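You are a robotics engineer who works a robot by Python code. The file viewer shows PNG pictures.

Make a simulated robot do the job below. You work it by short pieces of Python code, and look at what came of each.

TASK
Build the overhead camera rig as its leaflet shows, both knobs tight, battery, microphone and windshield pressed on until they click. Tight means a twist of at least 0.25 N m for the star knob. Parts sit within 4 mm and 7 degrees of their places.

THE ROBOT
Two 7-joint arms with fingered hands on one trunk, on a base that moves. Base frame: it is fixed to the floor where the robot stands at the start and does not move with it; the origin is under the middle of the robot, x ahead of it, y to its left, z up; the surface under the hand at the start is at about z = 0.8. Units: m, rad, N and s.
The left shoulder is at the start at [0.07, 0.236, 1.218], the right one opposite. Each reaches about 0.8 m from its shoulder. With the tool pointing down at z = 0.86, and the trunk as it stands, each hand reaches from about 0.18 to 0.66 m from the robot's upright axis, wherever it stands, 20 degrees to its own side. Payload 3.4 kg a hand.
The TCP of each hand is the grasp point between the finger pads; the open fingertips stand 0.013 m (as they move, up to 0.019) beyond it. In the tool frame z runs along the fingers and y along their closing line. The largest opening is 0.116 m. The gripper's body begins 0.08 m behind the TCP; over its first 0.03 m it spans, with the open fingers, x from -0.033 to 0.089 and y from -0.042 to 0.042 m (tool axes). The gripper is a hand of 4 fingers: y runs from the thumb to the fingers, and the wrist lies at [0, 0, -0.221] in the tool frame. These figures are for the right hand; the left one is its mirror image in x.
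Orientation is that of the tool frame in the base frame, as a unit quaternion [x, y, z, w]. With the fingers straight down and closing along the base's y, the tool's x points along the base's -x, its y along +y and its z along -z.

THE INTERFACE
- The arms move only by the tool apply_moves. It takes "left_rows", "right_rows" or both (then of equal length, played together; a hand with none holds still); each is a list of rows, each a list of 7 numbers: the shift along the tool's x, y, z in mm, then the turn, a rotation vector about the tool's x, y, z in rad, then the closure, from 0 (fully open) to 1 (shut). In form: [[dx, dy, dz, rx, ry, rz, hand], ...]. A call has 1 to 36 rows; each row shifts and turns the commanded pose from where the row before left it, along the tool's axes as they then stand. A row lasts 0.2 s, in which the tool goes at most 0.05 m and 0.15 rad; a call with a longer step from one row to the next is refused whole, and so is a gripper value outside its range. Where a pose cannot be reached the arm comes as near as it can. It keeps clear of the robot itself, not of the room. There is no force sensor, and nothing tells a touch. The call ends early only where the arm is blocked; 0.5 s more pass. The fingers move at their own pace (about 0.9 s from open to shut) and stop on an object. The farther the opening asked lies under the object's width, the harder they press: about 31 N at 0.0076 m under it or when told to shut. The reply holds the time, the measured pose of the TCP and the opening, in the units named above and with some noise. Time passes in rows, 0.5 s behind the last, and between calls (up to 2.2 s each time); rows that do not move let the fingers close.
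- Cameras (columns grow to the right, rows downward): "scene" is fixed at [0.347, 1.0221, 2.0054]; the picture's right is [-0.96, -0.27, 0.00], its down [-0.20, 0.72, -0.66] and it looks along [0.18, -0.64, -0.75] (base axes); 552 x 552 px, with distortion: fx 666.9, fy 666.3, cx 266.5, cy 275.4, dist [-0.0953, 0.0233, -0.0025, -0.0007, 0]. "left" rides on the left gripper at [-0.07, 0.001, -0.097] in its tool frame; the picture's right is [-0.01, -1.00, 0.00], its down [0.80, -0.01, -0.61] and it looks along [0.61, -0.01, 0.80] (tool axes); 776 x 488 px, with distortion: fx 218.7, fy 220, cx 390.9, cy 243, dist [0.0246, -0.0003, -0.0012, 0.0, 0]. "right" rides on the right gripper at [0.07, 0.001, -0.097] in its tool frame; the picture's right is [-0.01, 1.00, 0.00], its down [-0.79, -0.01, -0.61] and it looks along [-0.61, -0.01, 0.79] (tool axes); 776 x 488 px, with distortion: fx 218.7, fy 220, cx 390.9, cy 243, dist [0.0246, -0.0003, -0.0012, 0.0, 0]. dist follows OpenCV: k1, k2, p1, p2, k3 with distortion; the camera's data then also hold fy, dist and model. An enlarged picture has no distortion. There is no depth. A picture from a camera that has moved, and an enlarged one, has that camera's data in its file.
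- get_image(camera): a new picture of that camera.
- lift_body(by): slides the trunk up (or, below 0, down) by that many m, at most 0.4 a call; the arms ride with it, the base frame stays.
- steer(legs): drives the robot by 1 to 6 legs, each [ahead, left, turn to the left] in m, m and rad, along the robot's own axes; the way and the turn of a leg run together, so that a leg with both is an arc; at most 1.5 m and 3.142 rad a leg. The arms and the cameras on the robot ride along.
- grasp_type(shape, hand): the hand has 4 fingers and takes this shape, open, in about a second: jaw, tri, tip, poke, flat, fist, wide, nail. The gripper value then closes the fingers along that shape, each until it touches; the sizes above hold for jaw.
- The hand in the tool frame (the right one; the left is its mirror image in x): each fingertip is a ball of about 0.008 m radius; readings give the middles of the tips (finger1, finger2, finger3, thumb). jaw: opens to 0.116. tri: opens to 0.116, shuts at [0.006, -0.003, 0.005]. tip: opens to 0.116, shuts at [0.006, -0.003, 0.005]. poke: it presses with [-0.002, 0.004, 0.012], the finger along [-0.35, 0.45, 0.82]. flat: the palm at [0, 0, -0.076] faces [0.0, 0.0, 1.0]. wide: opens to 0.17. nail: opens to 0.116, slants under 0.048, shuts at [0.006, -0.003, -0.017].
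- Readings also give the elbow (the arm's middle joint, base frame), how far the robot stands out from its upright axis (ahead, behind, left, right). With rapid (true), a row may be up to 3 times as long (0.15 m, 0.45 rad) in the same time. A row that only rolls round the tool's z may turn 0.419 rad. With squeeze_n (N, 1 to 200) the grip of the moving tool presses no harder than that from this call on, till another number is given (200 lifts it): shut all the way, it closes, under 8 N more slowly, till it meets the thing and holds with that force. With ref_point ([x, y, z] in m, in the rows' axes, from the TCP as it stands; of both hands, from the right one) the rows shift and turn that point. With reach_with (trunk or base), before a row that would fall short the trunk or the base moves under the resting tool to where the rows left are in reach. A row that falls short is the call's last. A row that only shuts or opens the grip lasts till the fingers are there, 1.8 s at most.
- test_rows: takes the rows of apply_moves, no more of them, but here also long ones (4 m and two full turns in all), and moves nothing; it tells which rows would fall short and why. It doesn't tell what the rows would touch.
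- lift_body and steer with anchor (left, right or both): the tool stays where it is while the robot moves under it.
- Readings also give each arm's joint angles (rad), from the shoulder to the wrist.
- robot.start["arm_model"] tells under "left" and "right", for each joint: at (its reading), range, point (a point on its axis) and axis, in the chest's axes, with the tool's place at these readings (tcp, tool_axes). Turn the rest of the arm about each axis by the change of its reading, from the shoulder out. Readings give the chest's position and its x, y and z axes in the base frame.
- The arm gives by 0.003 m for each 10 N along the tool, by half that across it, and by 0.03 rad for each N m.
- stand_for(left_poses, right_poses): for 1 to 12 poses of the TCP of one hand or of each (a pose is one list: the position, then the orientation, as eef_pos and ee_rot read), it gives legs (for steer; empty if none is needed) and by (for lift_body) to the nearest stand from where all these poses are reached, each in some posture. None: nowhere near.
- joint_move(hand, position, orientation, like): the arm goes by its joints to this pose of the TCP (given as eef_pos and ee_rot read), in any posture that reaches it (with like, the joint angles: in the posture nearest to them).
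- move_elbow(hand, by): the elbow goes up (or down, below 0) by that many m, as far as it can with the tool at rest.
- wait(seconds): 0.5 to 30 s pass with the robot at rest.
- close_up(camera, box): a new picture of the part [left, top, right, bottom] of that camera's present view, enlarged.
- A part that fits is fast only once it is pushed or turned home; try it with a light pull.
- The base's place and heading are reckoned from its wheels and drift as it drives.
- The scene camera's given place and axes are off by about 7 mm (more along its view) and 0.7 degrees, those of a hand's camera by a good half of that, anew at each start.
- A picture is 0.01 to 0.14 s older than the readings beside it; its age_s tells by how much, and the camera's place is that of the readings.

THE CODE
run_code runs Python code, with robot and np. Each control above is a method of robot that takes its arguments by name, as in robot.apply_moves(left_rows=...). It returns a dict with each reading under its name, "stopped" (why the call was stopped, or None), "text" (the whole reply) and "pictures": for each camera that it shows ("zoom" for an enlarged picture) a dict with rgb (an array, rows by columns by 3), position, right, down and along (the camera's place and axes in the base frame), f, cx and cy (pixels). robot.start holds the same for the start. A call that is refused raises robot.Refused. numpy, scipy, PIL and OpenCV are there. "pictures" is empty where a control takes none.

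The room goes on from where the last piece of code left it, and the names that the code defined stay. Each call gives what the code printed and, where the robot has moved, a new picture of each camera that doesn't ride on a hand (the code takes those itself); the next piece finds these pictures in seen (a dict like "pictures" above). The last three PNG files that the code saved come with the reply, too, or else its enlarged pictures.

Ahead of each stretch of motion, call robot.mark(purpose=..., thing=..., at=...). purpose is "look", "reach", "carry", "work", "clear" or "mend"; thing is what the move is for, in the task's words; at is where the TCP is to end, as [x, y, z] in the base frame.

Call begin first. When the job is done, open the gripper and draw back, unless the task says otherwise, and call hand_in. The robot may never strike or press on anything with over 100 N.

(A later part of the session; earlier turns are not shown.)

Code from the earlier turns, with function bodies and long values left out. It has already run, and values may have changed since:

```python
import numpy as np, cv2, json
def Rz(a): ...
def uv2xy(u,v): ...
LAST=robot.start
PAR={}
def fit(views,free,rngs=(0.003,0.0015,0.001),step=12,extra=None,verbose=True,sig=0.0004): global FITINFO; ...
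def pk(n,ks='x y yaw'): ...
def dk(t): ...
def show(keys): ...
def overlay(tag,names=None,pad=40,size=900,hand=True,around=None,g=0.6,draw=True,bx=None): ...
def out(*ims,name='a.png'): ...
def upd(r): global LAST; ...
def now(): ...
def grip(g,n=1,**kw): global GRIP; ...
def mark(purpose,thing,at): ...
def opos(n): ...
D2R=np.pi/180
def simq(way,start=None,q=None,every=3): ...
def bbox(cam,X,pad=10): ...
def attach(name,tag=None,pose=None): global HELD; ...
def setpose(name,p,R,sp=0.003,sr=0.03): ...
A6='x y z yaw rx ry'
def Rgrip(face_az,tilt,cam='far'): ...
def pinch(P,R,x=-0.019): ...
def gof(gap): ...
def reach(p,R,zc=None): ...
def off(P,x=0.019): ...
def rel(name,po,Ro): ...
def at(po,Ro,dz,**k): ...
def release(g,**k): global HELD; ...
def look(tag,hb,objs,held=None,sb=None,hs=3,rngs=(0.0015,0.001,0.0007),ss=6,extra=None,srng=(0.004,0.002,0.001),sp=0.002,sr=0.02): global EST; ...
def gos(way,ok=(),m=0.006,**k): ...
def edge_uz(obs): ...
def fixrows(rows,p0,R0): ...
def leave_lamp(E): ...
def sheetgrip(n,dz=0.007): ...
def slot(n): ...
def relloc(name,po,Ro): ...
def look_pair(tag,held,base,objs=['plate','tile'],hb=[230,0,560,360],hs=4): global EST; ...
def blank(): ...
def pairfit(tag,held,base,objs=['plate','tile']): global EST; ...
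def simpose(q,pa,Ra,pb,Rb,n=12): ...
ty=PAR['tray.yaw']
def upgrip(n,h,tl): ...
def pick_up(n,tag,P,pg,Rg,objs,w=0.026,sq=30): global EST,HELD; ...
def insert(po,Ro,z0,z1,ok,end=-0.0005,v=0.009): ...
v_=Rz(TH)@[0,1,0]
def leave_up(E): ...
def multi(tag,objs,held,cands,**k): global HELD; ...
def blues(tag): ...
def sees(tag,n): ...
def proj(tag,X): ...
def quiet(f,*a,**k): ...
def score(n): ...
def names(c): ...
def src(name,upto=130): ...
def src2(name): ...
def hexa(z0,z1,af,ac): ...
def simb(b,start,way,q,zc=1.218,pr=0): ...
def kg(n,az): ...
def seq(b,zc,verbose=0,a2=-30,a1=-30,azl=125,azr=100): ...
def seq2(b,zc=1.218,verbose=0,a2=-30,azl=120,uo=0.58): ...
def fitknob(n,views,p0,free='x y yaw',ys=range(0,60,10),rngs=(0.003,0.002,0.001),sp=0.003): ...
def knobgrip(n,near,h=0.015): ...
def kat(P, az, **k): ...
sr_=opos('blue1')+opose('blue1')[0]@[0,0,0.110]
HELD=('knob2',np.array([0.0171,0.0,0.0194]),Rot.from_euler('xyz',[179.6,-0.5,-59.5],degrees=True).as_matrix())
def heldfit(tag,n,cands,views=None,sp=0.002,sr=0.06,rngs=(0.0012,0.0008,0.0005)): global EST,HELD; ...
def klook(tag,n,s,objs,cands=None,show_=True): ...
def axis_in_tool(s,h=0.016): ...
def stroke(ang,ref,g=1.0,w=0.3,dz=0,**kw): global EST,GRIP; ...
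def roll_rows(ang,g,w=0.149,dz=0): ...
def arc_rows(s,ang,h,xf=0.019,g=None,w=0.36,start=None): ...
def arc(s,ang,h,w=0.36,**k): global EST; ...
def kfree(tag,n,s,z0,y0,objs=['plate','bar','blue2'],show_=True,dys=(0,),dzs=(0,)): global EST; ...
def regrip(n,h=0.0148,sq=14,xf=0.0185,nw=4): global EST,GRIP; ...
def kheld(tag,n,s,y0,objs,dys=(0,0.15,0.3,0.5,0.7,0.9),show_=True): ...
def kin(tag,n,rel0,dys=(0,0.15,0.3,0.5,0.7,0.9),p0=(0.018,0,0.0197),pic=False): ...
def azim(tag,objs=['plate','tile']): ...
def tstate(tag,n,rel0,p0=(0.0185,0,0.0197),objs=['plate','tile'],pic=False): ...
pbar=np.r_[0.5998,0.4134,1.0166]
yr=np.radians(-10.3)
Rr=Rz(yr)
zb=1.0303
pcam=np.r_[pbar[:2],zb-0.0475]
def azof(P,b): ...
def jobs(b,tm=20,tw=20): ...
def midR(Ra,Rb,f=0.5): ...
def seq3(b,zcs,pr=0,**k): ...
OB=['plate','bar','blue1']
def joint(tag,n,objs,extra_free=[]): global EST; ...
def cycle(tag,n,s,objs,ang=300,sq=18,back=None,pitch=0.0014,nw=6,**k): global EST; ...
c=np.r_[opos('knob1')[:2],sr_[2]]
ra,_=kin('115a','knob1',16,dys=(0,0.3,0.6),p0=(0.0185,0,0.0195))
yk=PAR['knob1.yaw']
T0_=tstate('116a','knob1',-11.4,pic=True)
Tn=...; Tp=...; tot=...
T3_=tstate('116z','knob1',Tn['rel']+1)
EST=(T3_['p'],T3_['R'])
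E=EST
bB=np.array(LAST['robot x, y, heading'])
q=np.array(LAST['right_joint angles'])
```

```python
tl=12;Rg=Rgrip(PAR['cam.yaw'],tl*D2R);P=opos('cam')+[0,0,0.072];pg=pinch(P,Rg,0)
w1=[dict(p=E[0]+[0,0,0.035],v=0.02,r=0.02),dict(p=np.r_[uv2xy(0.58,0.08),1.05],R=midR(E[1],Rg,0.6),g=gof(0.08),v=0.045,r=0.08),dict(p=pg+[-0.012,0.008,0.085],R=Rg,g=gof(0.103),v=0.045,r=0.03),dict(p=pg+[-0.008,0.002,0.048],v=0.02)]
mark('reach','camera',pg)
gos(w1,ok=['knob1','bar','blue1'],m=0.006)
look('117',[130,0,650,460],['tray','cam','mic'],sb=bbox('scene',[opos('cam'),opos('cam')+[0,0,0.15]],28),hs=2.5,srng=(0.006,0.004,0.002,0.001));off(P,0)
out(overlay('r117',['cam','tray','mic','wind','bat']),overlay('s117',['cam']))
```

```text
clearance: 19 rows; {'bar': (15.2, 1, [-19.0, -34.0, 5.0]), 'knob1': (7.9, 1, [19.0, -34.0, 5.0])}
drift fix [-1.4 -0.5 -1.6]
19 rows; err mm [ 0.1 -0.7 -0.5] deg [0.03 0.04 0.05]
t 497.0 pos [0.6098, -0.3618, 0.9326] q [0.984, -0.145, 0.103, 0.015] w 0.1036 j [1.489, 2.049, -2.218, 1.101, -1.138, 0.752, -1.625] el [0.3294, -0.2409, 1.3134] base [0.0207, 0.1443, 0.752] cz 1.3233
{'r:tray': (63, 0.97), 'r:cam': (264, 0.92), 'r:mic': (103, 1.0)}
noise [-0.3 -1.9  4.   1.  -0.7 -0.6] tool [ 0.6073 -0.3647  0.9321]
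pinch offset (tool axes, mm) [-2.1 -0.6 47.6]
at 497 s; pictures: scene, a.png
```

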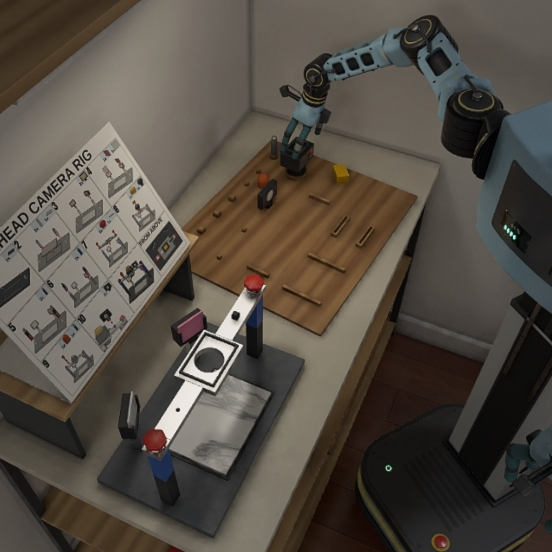

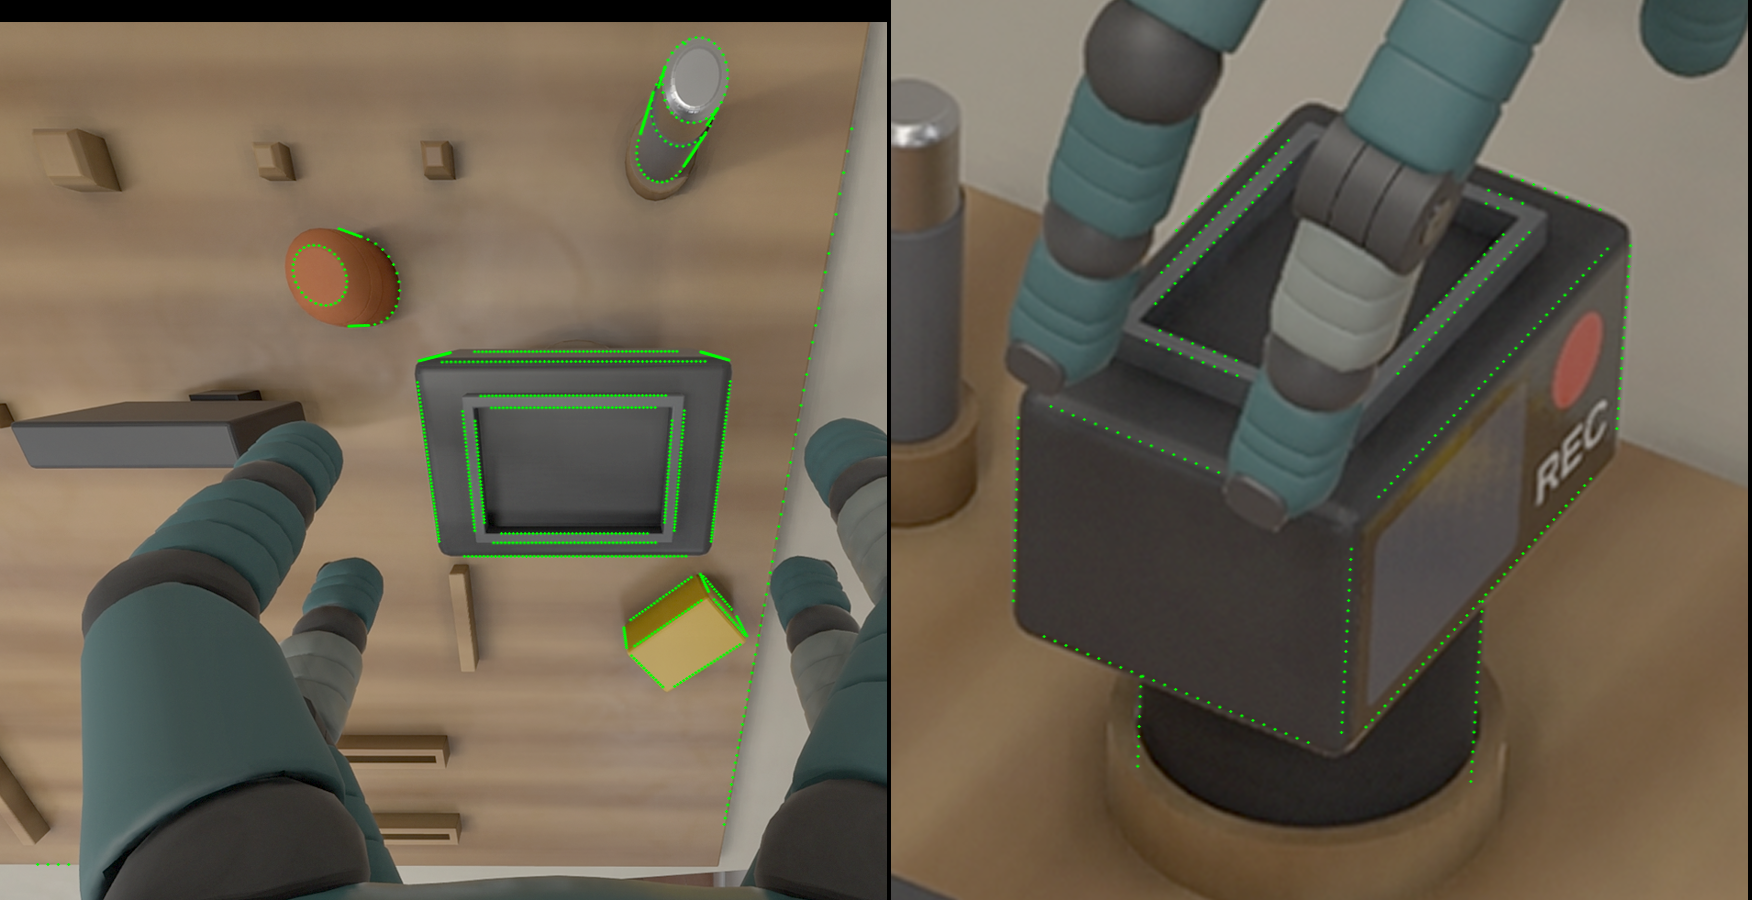

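```python
gos([dict(p=pg,v=0.016)],ok=['cam'],m=0.004)
look('118',[130,0,650,460],['tray','cam','mic'],hs=2.5);off(P,0)
E=EST;grip(1.0,n=4,squeeze_n=200);EST=E;attach('cam',pose=E)
mark('carry','camera',pcam+[0,0,0.077])
gos([dict(p=E[0]+[0,0,0.028],v=0.010)],ok=['cam','held-tray'],m=0.002)
look('119',[130,0,650,460],['tray','mic','wind'],'cam',sb=bbox('scene',[opos('cam'),opos('cam')+[0,0,0.15]],28),hs=2.5,rngs=(0.003,0.002,0.001,0.0007),sp=0.003,sr=0.04)
print(LAST['right_fingertips'])
out(overlay('r119',['cam','tray','mic']),overlay('s119',['cam']))
```

```text
clearance: 4 rows; {'cam': (6.9, 4, [-19.0, -57.0, -20.0])}
4 rows; err mm [-1.7  0.4  0.3] deg [ 0.03  0.12 -0.2 ]
t 498.4 pos [0.616, -0.3627, 0.8854] q [0.984, -0.145, 0.103, 0.014] w 0.1036 j [1.787, 1.957, -2.557, 0.913, -1.047, 0.71, -1.719] el [0.3534, -0.2271, 1.2791] base [0.0207, 0.1443, 0.752] cz 1.3198
{'r:tray': (20, 1.0), 'r:cam': (300, 0.9), 'r:mic': (83, 0.99)}
noise [-0.7 -2.2  4.7  1.  -0.8 -0.1] tool [ 0.6156 -0.3651  0.8862]
pinch offset (tool axes, mm) [-0.4  1.4  1. ]
w 0.0773 tips [[0.0192, 0.0486, 0.0056], [-0.0195, 0.049, 0.0052], [-0.0193, -0.0465, 0.0049], [0.0193, -0.0453, 0.0046]] pos [0.616, -0.3627, 0.8851]
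in hand: p [-15.4   1.6  76.5] rot [179.7 -12.    0.3]
clearance: 3 rows; {'held-tray': (3.2, 1, '')}
3 rows; err mm [-0.3 -0.9  1.5] deg [-0.03  0.21 -0.2 ]
t 501.3 pos [0.6179, -0.3627, 0.9157] q [0.984, -0.145, 0.102, 0.014] w 0.0774 j [1.585, 1.995, -2.328, 1.018, -1.1, 0.744, -1.66] el [0.3434, -0.2325, 1.299] base [0.0207, 0.1443, 0.752] cz 1.3196
fit n 572 inl 0.93 med 0.34
cam.x=617.16(0.18); cam.y=-366.40(0.33); cam.z=836.68(0.15); cam.yaw=-17.66(0.14); cam.rx=-0.23(0.21); cam.ry=-0.31(0.14)
in hand: p [-15.2   1.6  76.5] rot [179.6 -11.7   0.7]
{'r:tray': (32, 1.0), 'r:mic': (105, 0.99), 'r:wind': (59, 1.0), 'r:cam': (293, 0.9), 's:cam': (83, 0.84)}
noise [-0.6 -1.5  1.1  0.4  0.1 -0.5] tool [ 0.6165 -0.3647  0.9147]
[[0.0192, 0.0486, 0.0056], [-0.0195, 0.049, 0.0052], [-0.0193, -0.0465, 0.0049], [0.0193, -0.0453, 0.0046]]
at 501 s; pictures: scene, a.png
```

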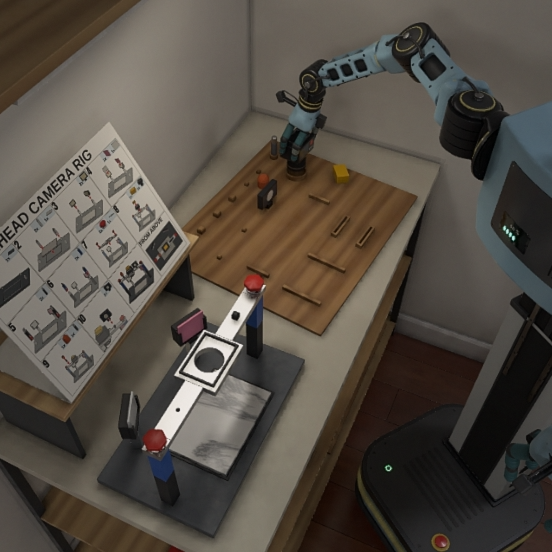

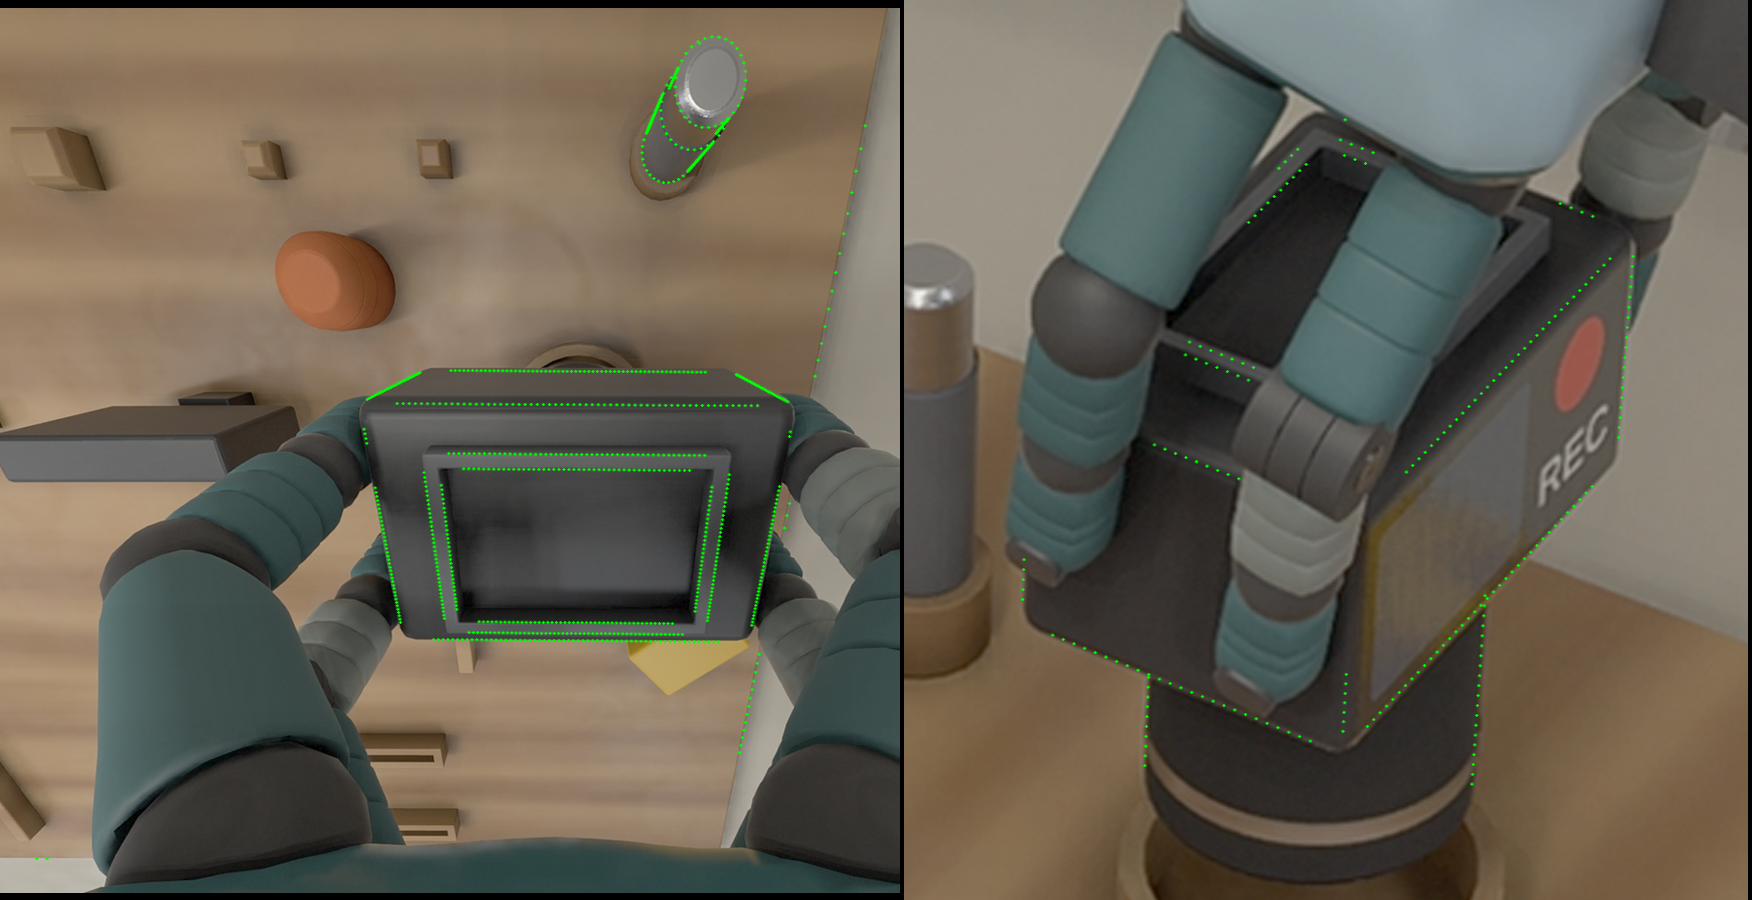

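```python
pcam=np.r_[pbar[:2],zb-PAR['Cam:z0']];po=opos('cam')
way=[at(np.r_[po[:2]+[-0.015,0.03],0.90],Rz(ty),0,v=0.03,r=0.03),at(np.r_[uv2xy(0.575,0.0),1.0],Rz(ty+0.05),0,v=0.042,r=0.08),at(np.r_[uv2xy(0.525,0.25),1.078],Rr,0,v=0.042,r=0.06),at(pcam-0.04*v_,Rr,0.082,v=0.04,r=0.025),at(pcam,Rr,0.060,v=0.02)]
simq(way,every=5)
gos(way,m=0.005)
look('120',[100,0,680,460],['plate','bar','knob1'],'cam',sb=bbox('scene',[pcam,pcam+[0,0,0.17]],45),hs=2.5,srng=(0.005,0.003,0.002,0.001))
joint('120','cam',['plate','tile','bar'])
rel('cam',np.r_[opos('bar')[:2],pcam[2]],Rz(PAR['bar.yaw']))
out(overlay('r120',['cam','bar','plate']),overlay('s120',['cam','bar']))
```

```text
5 [ 0.592 -0.268  1.006] [ 1.11  2.26 -1.77  1.69 -1.4   0.81 -1.17] el [ 0.29 -0.25  1.38] 0.0
10 [ 0.567 -0.082  1.082] [ 0.96  2.29 -1.32  2.25 -1.59  1.04 -0.53] el [ 0.3  -0.23  1.42] 0.0
15 [0.561 0.111 1.142] [ 0.88  1.62 -0.76  2.24 -1.67  1.65 -0.02] el [ 0.44 -0.17  1.33] 0.0001
20 [0.582 0.303 1.147] [ 1.2   0.77 -0.95  1.69 -2.03  1.96  0.06] el [0.5  0.03 1.26] 0.0
25 [0.599 0.415 1.12 ] [ 1.33  0.37 -1.07  1.12 -2.17  1.82 -0.06] el [0.48 0.14 1.27] 0.0
clearance: 25 rows; {'held-knob1': (19.8, 20, ''), 'held-bar': (11.8, 25, '')}
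drift fix [ 1.3 -1.6 -0.7]
25 rows; err mm [-0.3  0.7 -0.6] deg [ 0.13 -0.26 -0.41]
t 507.6 pos [0.5982, 0.4186, 1.1194] q [0.991, -0.085, 0.104, 0.005] w 0.0772 j [1.438, 0.447, -1.285, 1.175, -1.984, 1.73, 0.016] el [0.4875, 0.1284, 1.2979] base [0.0207, 0.1443, 0.752] cz 1.3219
fit n 872 inl 0.93 med 0.37
cam.x=600.17(0.18); cam.y=414.71(0.31); cam.z=1041.27(0.14); cam.yaw=-10.91(0.14); cam.rx=0.69(0.19); cam.ry=0.38(0.14)
in hand: p [-16.3   0.9  77.2] rot [179.9 -12.4   0.9]
{'r:plate': (127, 0.98), 'r:bar': (300, 0.97), 'r:knob1': (85, 0.99), 'r:cam': (291, 0.85), 's:cam': (69, 0.97)}
noise [ 2.7  0.2 -0.8  1.1 -1.1  0.3] tool [0.6002 0.415  1.1202]
fit n 1840 inl 0.96 med 0.29
{'r:plate': (177, 0.97), 'r:tile': (43, 1.0), 'r:bar': (446, 0.99), 'r:cam': (436, 0.89), 's:bar': (625, 0.97), 's:cam': (113, 0.98)}
in hand: p [-16.    1.1  77.2] rot [179.9 -12.3   0.7]
cam vs place: mm [ 0.44  1.13 59.25] deg [ 0.56  0.22 -0.35]
at 508 s; pictures: scene, a.png
```

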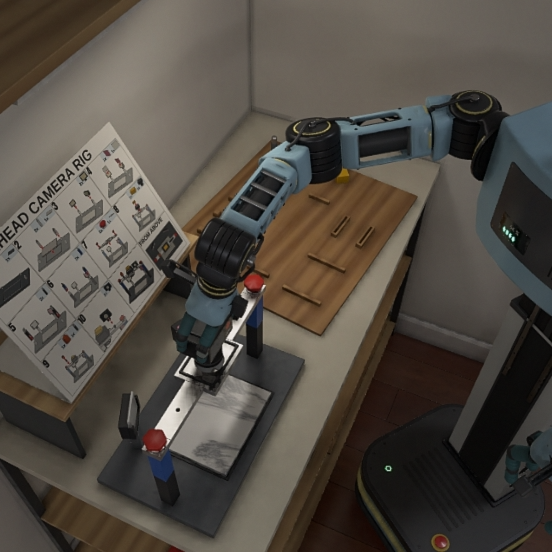

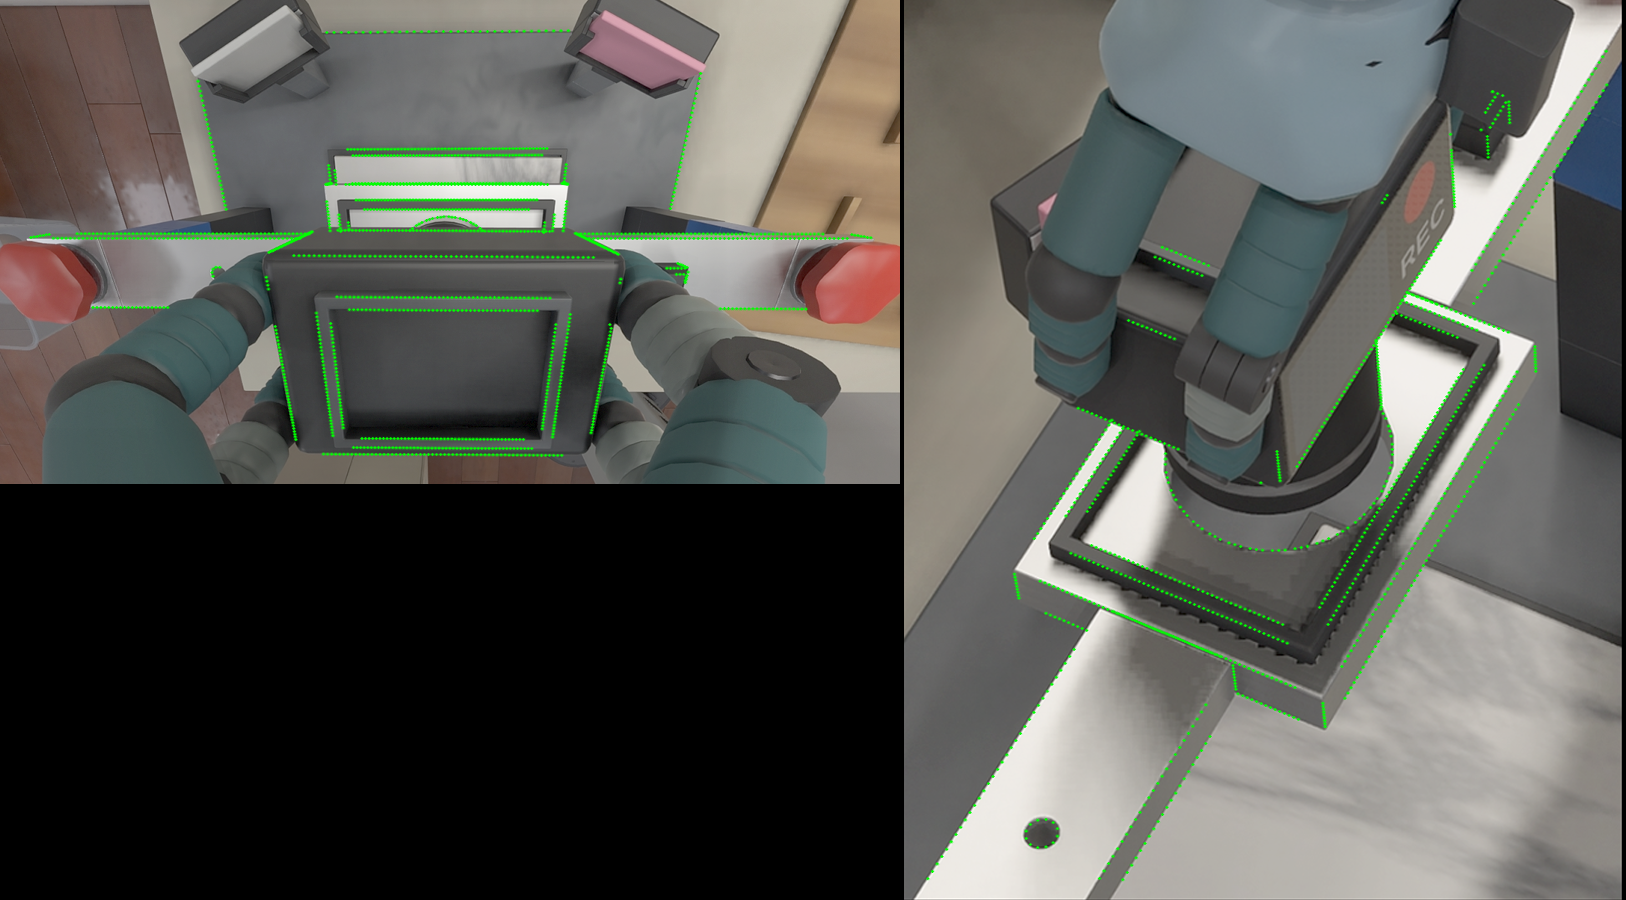

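```python
pc=np.r_[opos('bar')[:2],pcam[2]];Rc=Rz(PAR['bar.yaw'])
gos([at(pc,Rc,0.052,v=0.004,r=0.001),at(pc,Rc,0.038,v=0.004)],ok=['held-bar'],m=0.004)
look('121',[100,0,680,460],['plate','bar','knob1'],'cam',sb=bbox('scene',[pcam,pcam+[0,0,0.15]],45),hs=2.5,srng=(0.003,0.002,0.001))
joint('121','cam',['plate','tile','bar'])
rel('cam',np.r_[opos('bar')[:2],pcam[2]],Rz(PAR['bar.yaw']));print(opos('bar'))
out(overlay('r121',['cam','bar','plate']),overlay('s121',['cam','bar']))
```

```text
clearance: 6 rows; {'held-bar': (-6.7, 5, '')}
6 rows; err mm [-1.2 -0.1 -1.4] deg [-0.11  0.18  0.05]
t 509.2 pos [0.5972, 0.4177, 1.0974] q [0.991, -0.08, 0.105, 0.01] w 0.0772 j [1.407, 0.447, -1.304, 1.176, -1.998, 1.696, 0.014] el [0.4852, 0.1236, 1.2877] base [0.0207, 0.1443, 0.752] cz 1.3219
fit n 910 inl 0.95 med 0.36
cam.x=599.94(0.20); cam.y=412.98(0.31); cam.z=1019.72(0.13); cam.yaw=-9.96(0.14); cam.rx=-0.01(0.19); cam.ry=-0.05(0.16)
in hand: p [-15.8   1.1  77.4] rot [179.9 -12.1   0.5]
{'r:plate': (135, 0.99), 'r:bar': (334, 0.98), 'r:knob1': (87, 0.97), 'r:cam': (291, 0.89), 's:cam': (63, 0.92)}
noise [ 1.4 -1.2  0.7  0.6 -1.1 -0.1] tool [0.5993 0.4142 1.0987]
fit n 1812 inl 0.95 med 0.28
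{'r:plate': (186, 0.97), 'r:tile': (46, 1.0), 'r:bar': (497, 0.99), 'r:cam': (435, 0.89), 's:bar': (548, 0.94), 's:cam': (100, 0.95)}
in hand: p [-15.9   1.1  77.3] rot [179.9 -12.2   0.6]
cam vs place: mm [ 0.01 -0.44 37.71] deg [-0.02  0.06  0.31]
[0.5998 0.4134 1.0166]
at 509 s; pictures: scene, a.png
```

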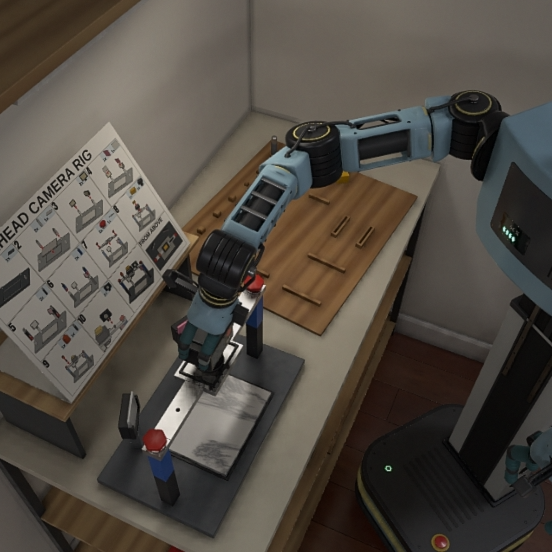

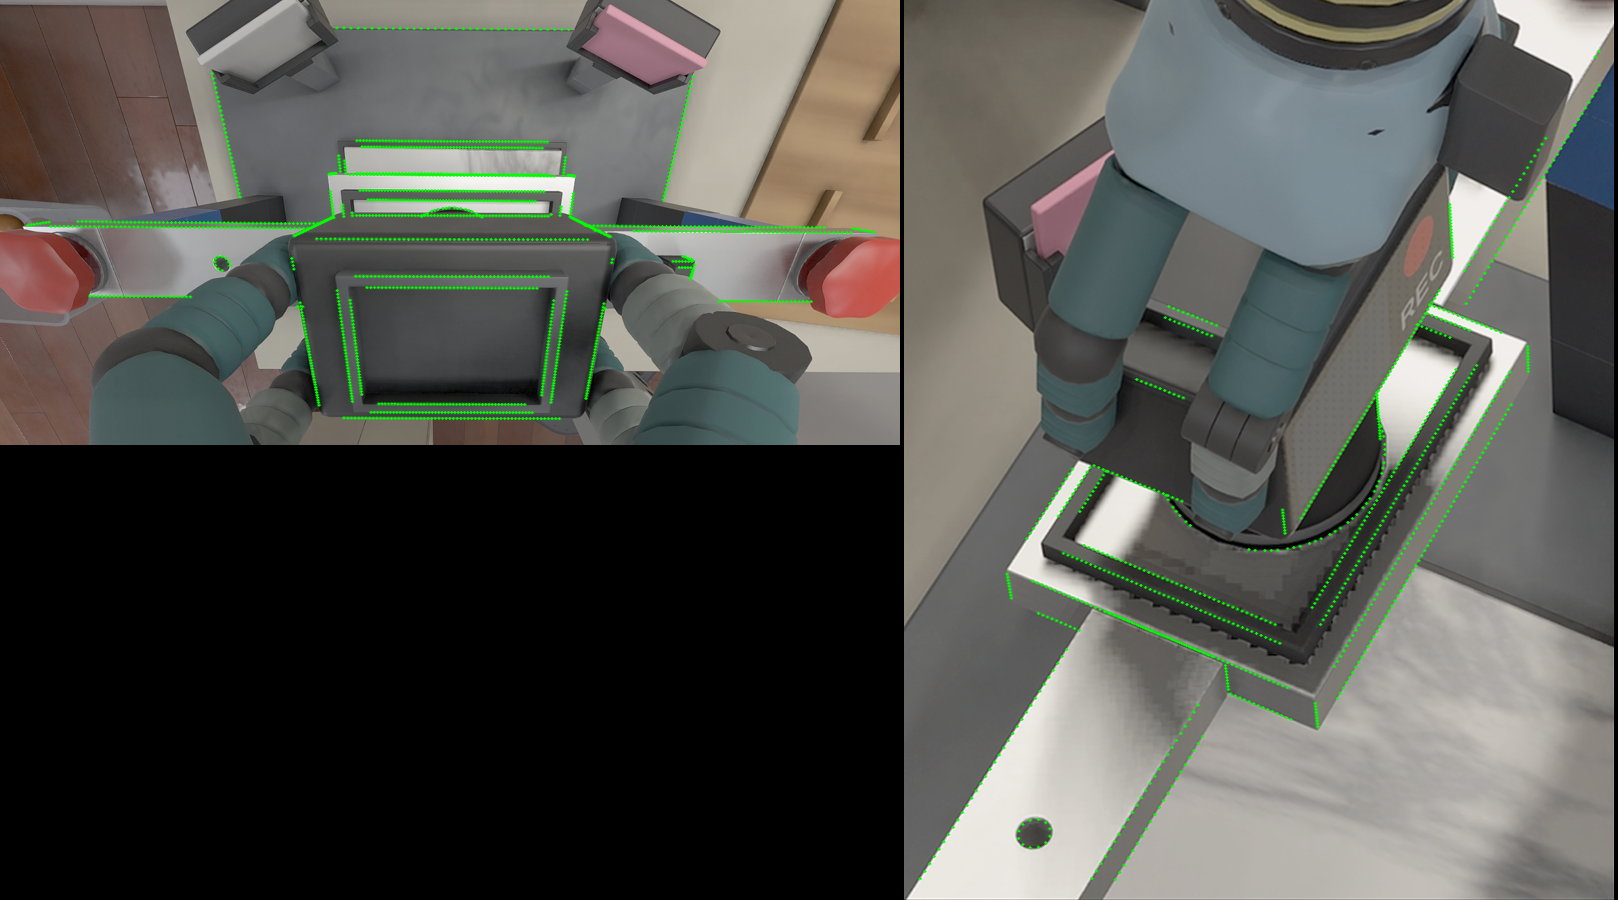

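```python
gos([at(pc,Rc,0.010,v=0.009,r=0),at(pc,Rc,-0.001,v=0.005)],ok=['held-bar','bar'],m=0.004)
look('122',[100,0,680,460],['plate','bar','knob1'],'cam',sb=bbox('scene',[pcam,pcam+[0,0,0.13]],45),hs=2.5,srng=(0.003,0.002,0.001))
joint('122','cam',['plate','tile','bar'])
rel('cam',np.r_[opos('bar')[:2],pcam[2]],Rz(PAR['bar.yaw']));print(opos('bar'))
out(overlay('r122',['cam','bar','plate']),overlay('s122',['cam','bar']))
```

```text
clearance: 6 rows; {'held-bar': (-6.6, 5, ''), 'bar': (12.3, 6, [-19.0, -8.0, 5.0])}
6 rows; err mm [-0.7  1.2  3.1] deg [-0.02  0.1   0.22]
t 510.9 pos [0.5977, 0.419, 1.063] q [0.991, -0.08, 0.105, 0.009] w 0.077 j [1.351, 0.443, -1.33, 1.162, -2.025, 1.625, 0.023] el [0.4812, 0.1264, 1.2726] base [0.0207, 0.1443, 0.752] cz 1.3222
fit n 935 inl 0.98 med 0.29
cam.x=600.26(0.19); cam.y=413.99(0.32); cam.z=984.66(0.13); cam.yaw=-10.09(0.12); cam.rx=-0.01(0.20); cam.ry=-0.13(0.15)
in hand: p [-15.2   1.3  76.9] rot [179.8 -11.9   0.7]
{'r:plate': (143, 0.98), 'r:bar': (395, 0.99), 'r:knob1': (49, 0.88), 'r:cam': (292, 1.0), 's:cam': (56, 0.98)}
noise [-0.2  0.7 -1.2  0.4 -0.7 -0.1] tool [0.5993 0.4153 1.0631]
fit n 1747 inl 0.97 med 0.28
{'r:plate': (197, 0.98), 'r:tile': (51, 1.0), 'r:bar': (558, 0.98), 'r:cam': (437, 1.0), 's:bar': (417, 0.88), 's:cam': (87, 1.0)}
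in hand: p [-15.1   1.3  76.9] rot [179.8 -11.9   0.7]
cam vs place: mm [0.66 0.64 2.9 ] deg [-0.03 -0.18  0.18]
[0.5995 0.4134 1.0166]
at 511 s; pictures: scene, a.png
```

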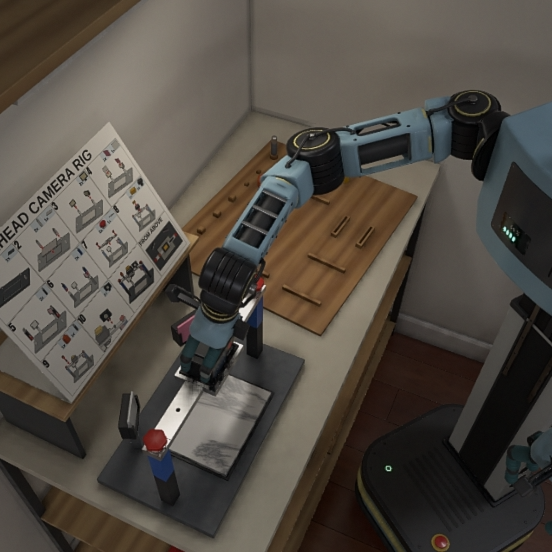

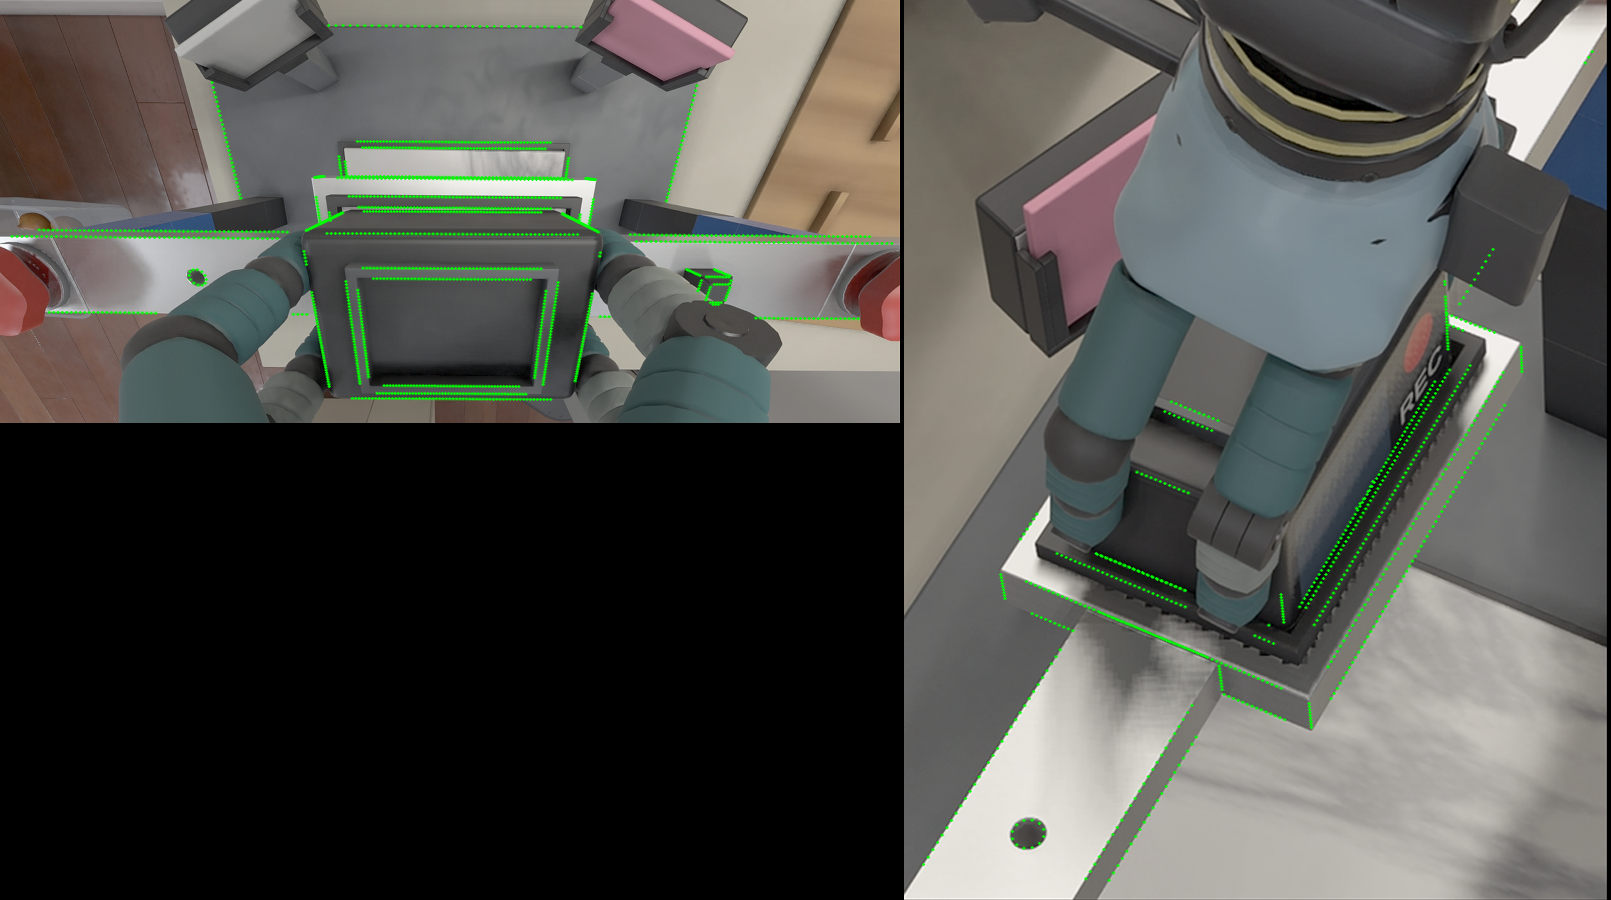

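```python
E=EST;H0=HELD
fit({'r106':['bat'],'r108':['bat'],'r117':['bat'],'s104':['bat'],'s69b':['bat']},pk('bat','x y yaw')+dk('Bat'),rngs=(0.0015,0.001,0.0007));show(pk('bat','x y z yaw')+dk('Bat'));print(FITINFO['blocks'])
q=np.array(LAST['right_joint angles']);zc=1.322;pk_cam=opos('cam').copy();pbat=pk_cam+[0,0,PAR['Cam:z1']];print(pbat)
Rg=Rgrip(PAR['bat.yaw']-np.pi/2,0);pg=opos('bat')+[0,0,0.0175+0.005]
w1=[dict(p=E[0]+[-0.005,0,0.05],r=0.025),dict(p=np.r_[uv2xy(0.53,0.25),1.11],R=midR(E[1],Rg,0.3),r=0.06),dict(p=np.r_[uv2xy(0.57,-0.08),0.98],R=midR(E[1],Rg,0.75),r=0.08),dict(p=pg+[0,0,0.035],R=Rg),dict(p=pg)]
q1,s1,w,m,j=simb(bB,E,w1,q,zc,5);print(w,np.round(m,2),j)
for a2,am_ in ((yr+np.pi/2,(-15,45)),(yr-np.pi/2,(-75,-90))):
    R2=Rgrip(a2,0);p2=pbat+[0,0,0.0225]
    w2=[dict(p=pg+[0,0,0.04]),dict(p=np.r_[uv2xy(0.57,-0.05),1.0],R=Rgrip(am_[0]*D2R,0),r=0.08),dict(p=np.r_[uv2xy(0.53,0.27),1.125],R=Rgrip(am_[1]*D2R,0),r=0.08),dict(p=p2+[0,0,0.025],R=R2),dict(p=p2)]
    q2,s2,w,m,j=simb(bB,s1,w2,q1,zc,5);print(w,np.round(m,2),j)
```

```text
fit n 291 inl 0.97 med 0.36
bat.x=496.10(0.05); bat.y=-385.86(0.07); bat.z=808.15(0.00); bat.yaw=23.68(0.17); Bat:h=24.83(0.12); Bat:sx=33.13(0.09); Bat:sy=49.54(0.12)
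{('r106', 'bat'): (61, 1.0), ('r108', 'bat'): (61, 1.0), ('r117', 'bat'): (55, 0.95), ('s104', 'bat'): (57, 0.96), ('s69b', 'bat'): (57, 0.91)}
[0.6002 0.4141 1.0759]
5 [0.582 0.301 1.112] [ 1.32  0.86 -1.23  1.67 -1.9   1.77  0.21] 0.0
10 [0.563 0.109 1.093] [ 1.13  1.6  -1.18  2.15 -1.72  1.54  0.27] 0.0
15 [ 0.553 -0.072  1.022] [ 1.02  2.11 -1.5   2.13 -1.64  1.05  0.01] 0.0
20 [ 0.53  -0.248  0.942] [ 1.1   2.17 -1.95  1.69 -1.35  0.76 -0.44] 0.0001
25 [ 0.496 -0.386  0.843] [ 2.05  2.22 -2.52  0.84 -1.42  0.97 -0.95] 0.0
26 [ 0.496 -0.386  0.831] [ 2.16  2.23 -2.54  0.77 -1.49  0.99 -0.98] 0.0
0.00019156895150153512 [0.81 0.33 0.03 0.31 0.85 0.24 2.03] 0.32646941772108806
5 [ 0.52  -0.287  0.925] [ 1.61  2.29 -2.13  1.51 -1.57  1.04 -0.81] 0.0
10 [ 0.553 -0.119  1.011] [ 1.49  2.18 -1.82  1.98 -1.66  1.27 -0.85] 0.0
15 [0.563 0.06  1.082] [ 1.55  1.75 -1.62  2.09 -1.6   1.51 -0.9 ] 0.0
20 [0.579 0.246 1.124] [ 1.61  1.09 -1.56  1.72 -1.54  1.62 -1.16] 0.0
25 [0.6   0.414 1.11 ] [ 1.58  0.41 -1.57  0.9  -1.56  1.59 -1.72] 0.0001
26 [0.6   0.414 1.098] [ 1.57  0.41 -1.58  0.9  -1.57  1.57 -1.72] 0.0001
0.00013941502147026908 [0.89 0.27 0.08 0.41 1.21 0.39 1.28] 0.21928489521692018
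5 [ 0.522 -0.279  0.929] [ 1.58  2.29 -2.11  1.55 -1.57  1.04 -0.33] 0.0
10 [ 0.554 -0.103  1.018] [ 1.49  2.15 -1.8   2.   -1.66  1.29  0.39] 0.0
15 [0.565 0.082 1.09 ] [ 1.58  1.67 -1.62  2.07 -1.59  1.54  1.07] 0.0
20 [0.583 0.276 1.124] [ 1.62  0.98 -1.57  1.61 -1.54  1.61  1.46] 0.0
25 [0.6   0.414 1.098] [ 1.57  0.41 -1.59  0.9  -1.56  1.56  1.42] 0.0001
0.00014546726744573972 [0.9  0.28 0.09 0.41 1.21 0.39 1.52] 0.2238365147912127
at 511 s; pictures: none, as the robot has not moved
```

```python
mark('clear','camera',E[0]+[0,0,0.05])
release(gof(0.101),n=2);EST=E
P=opos('bat')+[0,0,0.0182];pg=pinch(P,Rg,0)
w1=[dict(p=E[0]+[-0.006,0,0.052],v=0.02,r=0.025),dict(p=np.r_[uv2xy(0.53,0.25),1.11],R=midR(E[1],Rg,0.3),g=gof(0.08),v=0.045,r=0.06),dict(p=np.r_[uv2xy(0.57,-0.08),0.98],R=midR(E[1],Rg,0.75),g=gof(0.05),v=0.045,r=0.08),dict(p=pg+[0,0,0.035],R=Rg,v=0.035)]
mark('reach','battery',pg)
gos(w1,ok=['cam'],m=0.005)
look('123',[200,0,600,440],['tray','bat'],sb=bbox('scene',[pcam,pcam+[0,0,0.11]],45),hs=3,srng=(0.006,0.004,0.002,0.001));off(P,0)
setpose('cam',opos('cam'),Rz(PAR['cam.yaw']),sp=0.001,sr=0.01)
fit({'s123':['cam','bar']},pk('cam',A6)+pk('bar','x y yaw'),rngs=(0.0015,0.001,0.0006));show(pk('cam',A6)+pk('bar','x y yaw'));print(FITINFO['blocks'])
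out(overlay('r123',['bat','tray']),overlay('s123',['cam','bar']))
```

```text
w 0.1019 tips [[0.0196, 0.0592, 0.0048], [-0.02, 0.0592, 0.0047], [-0.0189, -0.058, 0.0051], [0.0189, -0.0589, 0.0053]] pos [0.5966, 0.4183, 1.0597]
clearance: 25 rows; {'cam': (6.4, 1, [-19.0, 57.0, -13.0])}
drift fix [-5.1 -0.8  0.6]
25 rows; err mm [-1.5 -0.4  0.3] deg [-0.19  0.13 -0.26]
t 517.7 pos [0.4973, -0.3835, 0.8667] q [0.837, -0.547, 0.0, 0.002] w 0.0504 j [1.67, 2.119, -2.527, 1.014, -1.066, 0.829, -0.935] el [0.3096, -0.2428, 1.2837] base [0.0207, 0.1443, 0.752] cz 1.3201
{'r:tray': (59, 1.0), 'r:bat': (99, 0.95)}
noise [ 2.9 -0.1  5.2  0.7 -0.9 -1.2] tool [ 0.497  -0.3867  0.8659]
pinch offset (tool axes, mm) [-1.2  0.4 34.5]
fit n 669 inl 0.95 med 0.34
cam.x=600.61(0.33); cam.y=413.75(0.54); cam.z=984.76(0.71); cam.yaw=-10.08(0.16); cam.rx=-0.10(0.20); cam.ry=-0.36(0.19); bar.x=599.88(0.05); bar.y=413.28(0.08); bar.yaw=-10.27(0.04)
{('s123', 'cam'): (265, 0.97), ('s123', 'bar'): (404, 0.93)}
at 518 s; pictures: scene, a.png
```

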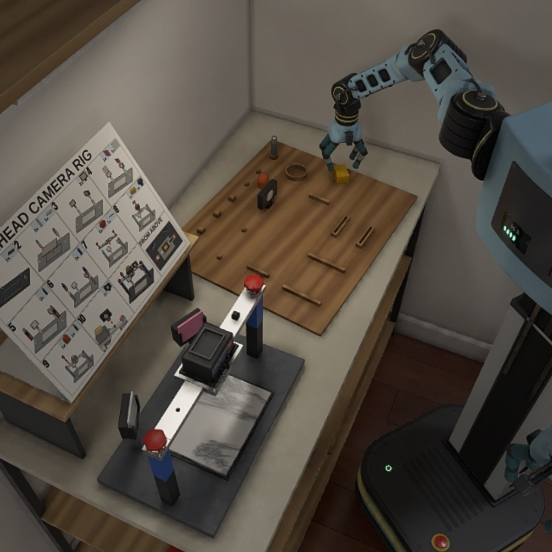

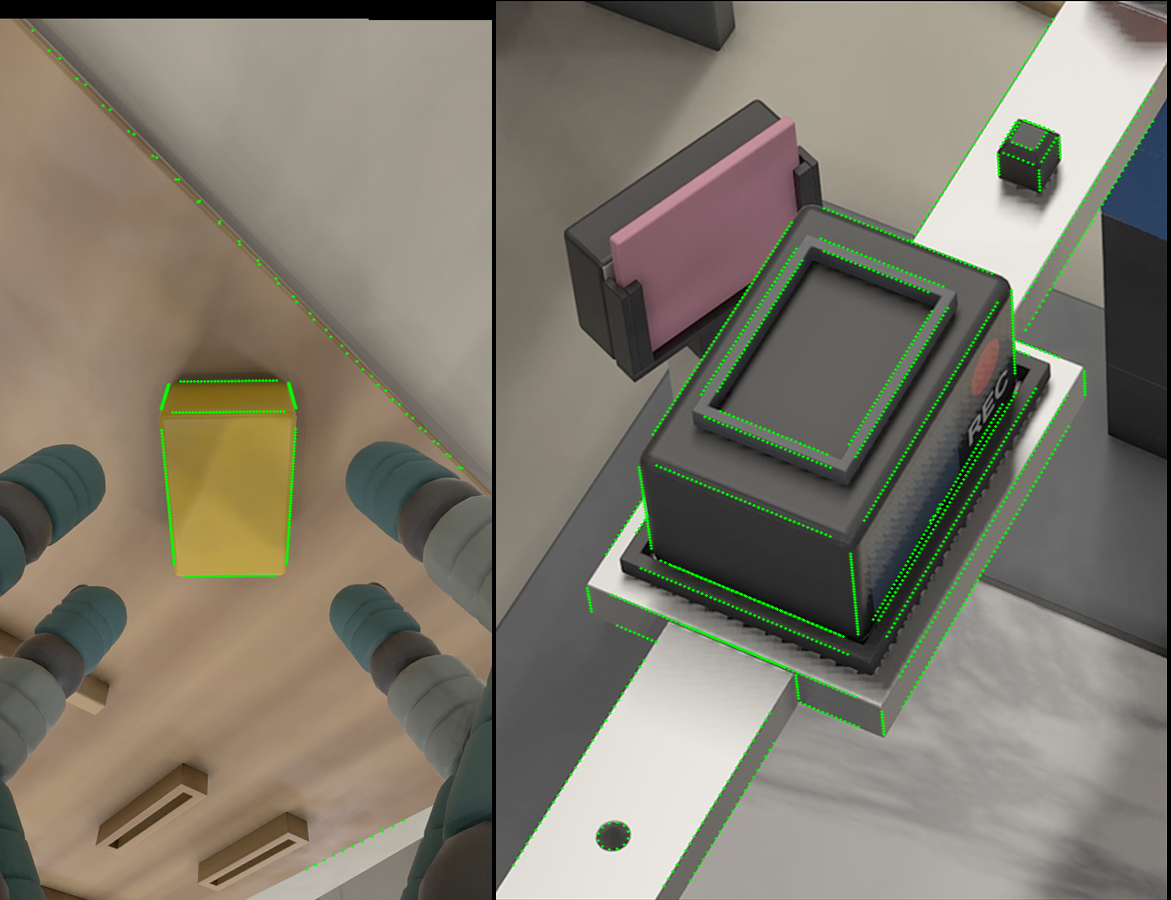

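```python
gos([dict(p=pg,v=0.013)],ok=['bat','tray'],m=0.004)
look('124',[200,0,600,440],['tray','bat'],hs=3);off(P,0)
p_,R_=EST;d=R_.T@(P-p_)-[0,0,0.005]
if np.abs(d).max()<0.004:
    r=upd(robot.apply_moves(right_rows=[[float(x) for x in np.r_[1000*d,0,0,0,gof(0.044)]]]+[[0,0,0,0,0,0,1.0]]*4));GRIP=1.0;print(r['right_fingertips'])
    attach('bat',pose=(p_+R_@d,R_));EST=None
    mark('carry','battery',pbat+[0,0,0.023])
    gos([dict(p=now()[0]+[0,0.004,0.022],v=0.010)],ok=['bat','tray','held-tray'],m=0.002)
    look('125',[200,0,600,440],['tray'],'bat',sb=bbox('scene',[opos('bat'),opos('bat')+[0,0,0.05]],22),hs=3,rngs=(0.002,0.001,0.0007),sp=0.002,sr=0.03);print(LAST['right_fingertips'])
    out(overlay('r125',['bat','tray']),overlay('s125',['bat']))
```

```text
clearance: 3 rows; {'bat': (7.8, 3, [-19.0, 33.0, 5.0]), 'tray': (9.6, 3, [-19.0, -33.0, 5.0])}
3 rows; err mm [-1.6 -1.4  0.8] deg [-0.08 -0.04 -0.19]
t 519.4 pos [0.4972, -0.3845, 0.8322] q [0.837, -0.547, 0.0, 0.002] w 0.0504 j [2.016, 2.22, -2.555, 0.876, -1.375, 0.929, -0.932] el [0.2963, -0.2351, 1.2317] base [0.0207, 0.1443, 0.752] cz 1.3184
{'r:tray': (37, 1.0), 'r:bat': (109, 0.73)}
noise [ 0.5 -0.5  0.4  0.6  0.  -0.2] tool [ 0.4953 -0.3849  0.8332]
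pinch offset (tool axes, mm) [ 1.1 -0.4  1.8]
[[0.0193, 0.0216, 0.0037], [-0.0189, 0.022, 0.0038], [-0.0181, -0.0212, 0.0041], [0.018, -0.0212, 0.0035]]
in hand: p [-0.  -0.1 23.2] rot [-179.9    0.2  -90.3]
clearance: 3 rows; {'tray': (11.1, 1, [-19.0, -8.0, 5.0]), 'held-tray': (1.5, 1, '')}
3 rows; err mm [-0.6  0.9  0.8] deg [ 0.06  0.1  -0.  ]
t 522.1 pos [0.4974, -0.3788, 0.8532] q [0.837, -0.547, -0.001, 0.002] w 0.0315 j [1.941, 2.278, -2.403, 0.998, -1.485, 0.988, -0.86] el [0.28, -0.2389, 1.2408] base [0.0207, 0.1443, 0.752] cz 1.3181
fit n 200 inl 0.86 med 0.23
bat.x=496.72(0.22); bat.y=-380.71(0.22); bat.z=831.26(0.20); bat.yaw=23.62(0.27); bat.rx=-0.35(0.35); bat.ry=-2.08(0.50)
in hand: p [-0.  -0.7 20.7] rot [179.    2.  -90.2]
{'r:tray': (60, 0.98), 'r:bat': (110, 0.77), 's:bat': (30, 0.83)}
noise [ 0.3  0.2 -0.4  0.1  0.9 -0.3] tool [ 0.4962 -0.3809  0.852 ]
[[0.0193, 0.0216, 0.0037], [-0.0189, 0.022, 0.0038], [-0.0181, -0.0212, 0.0041], [0.0174, -0.0208, 0.0031]]
at 522 s; pictures: scene, a.png
```

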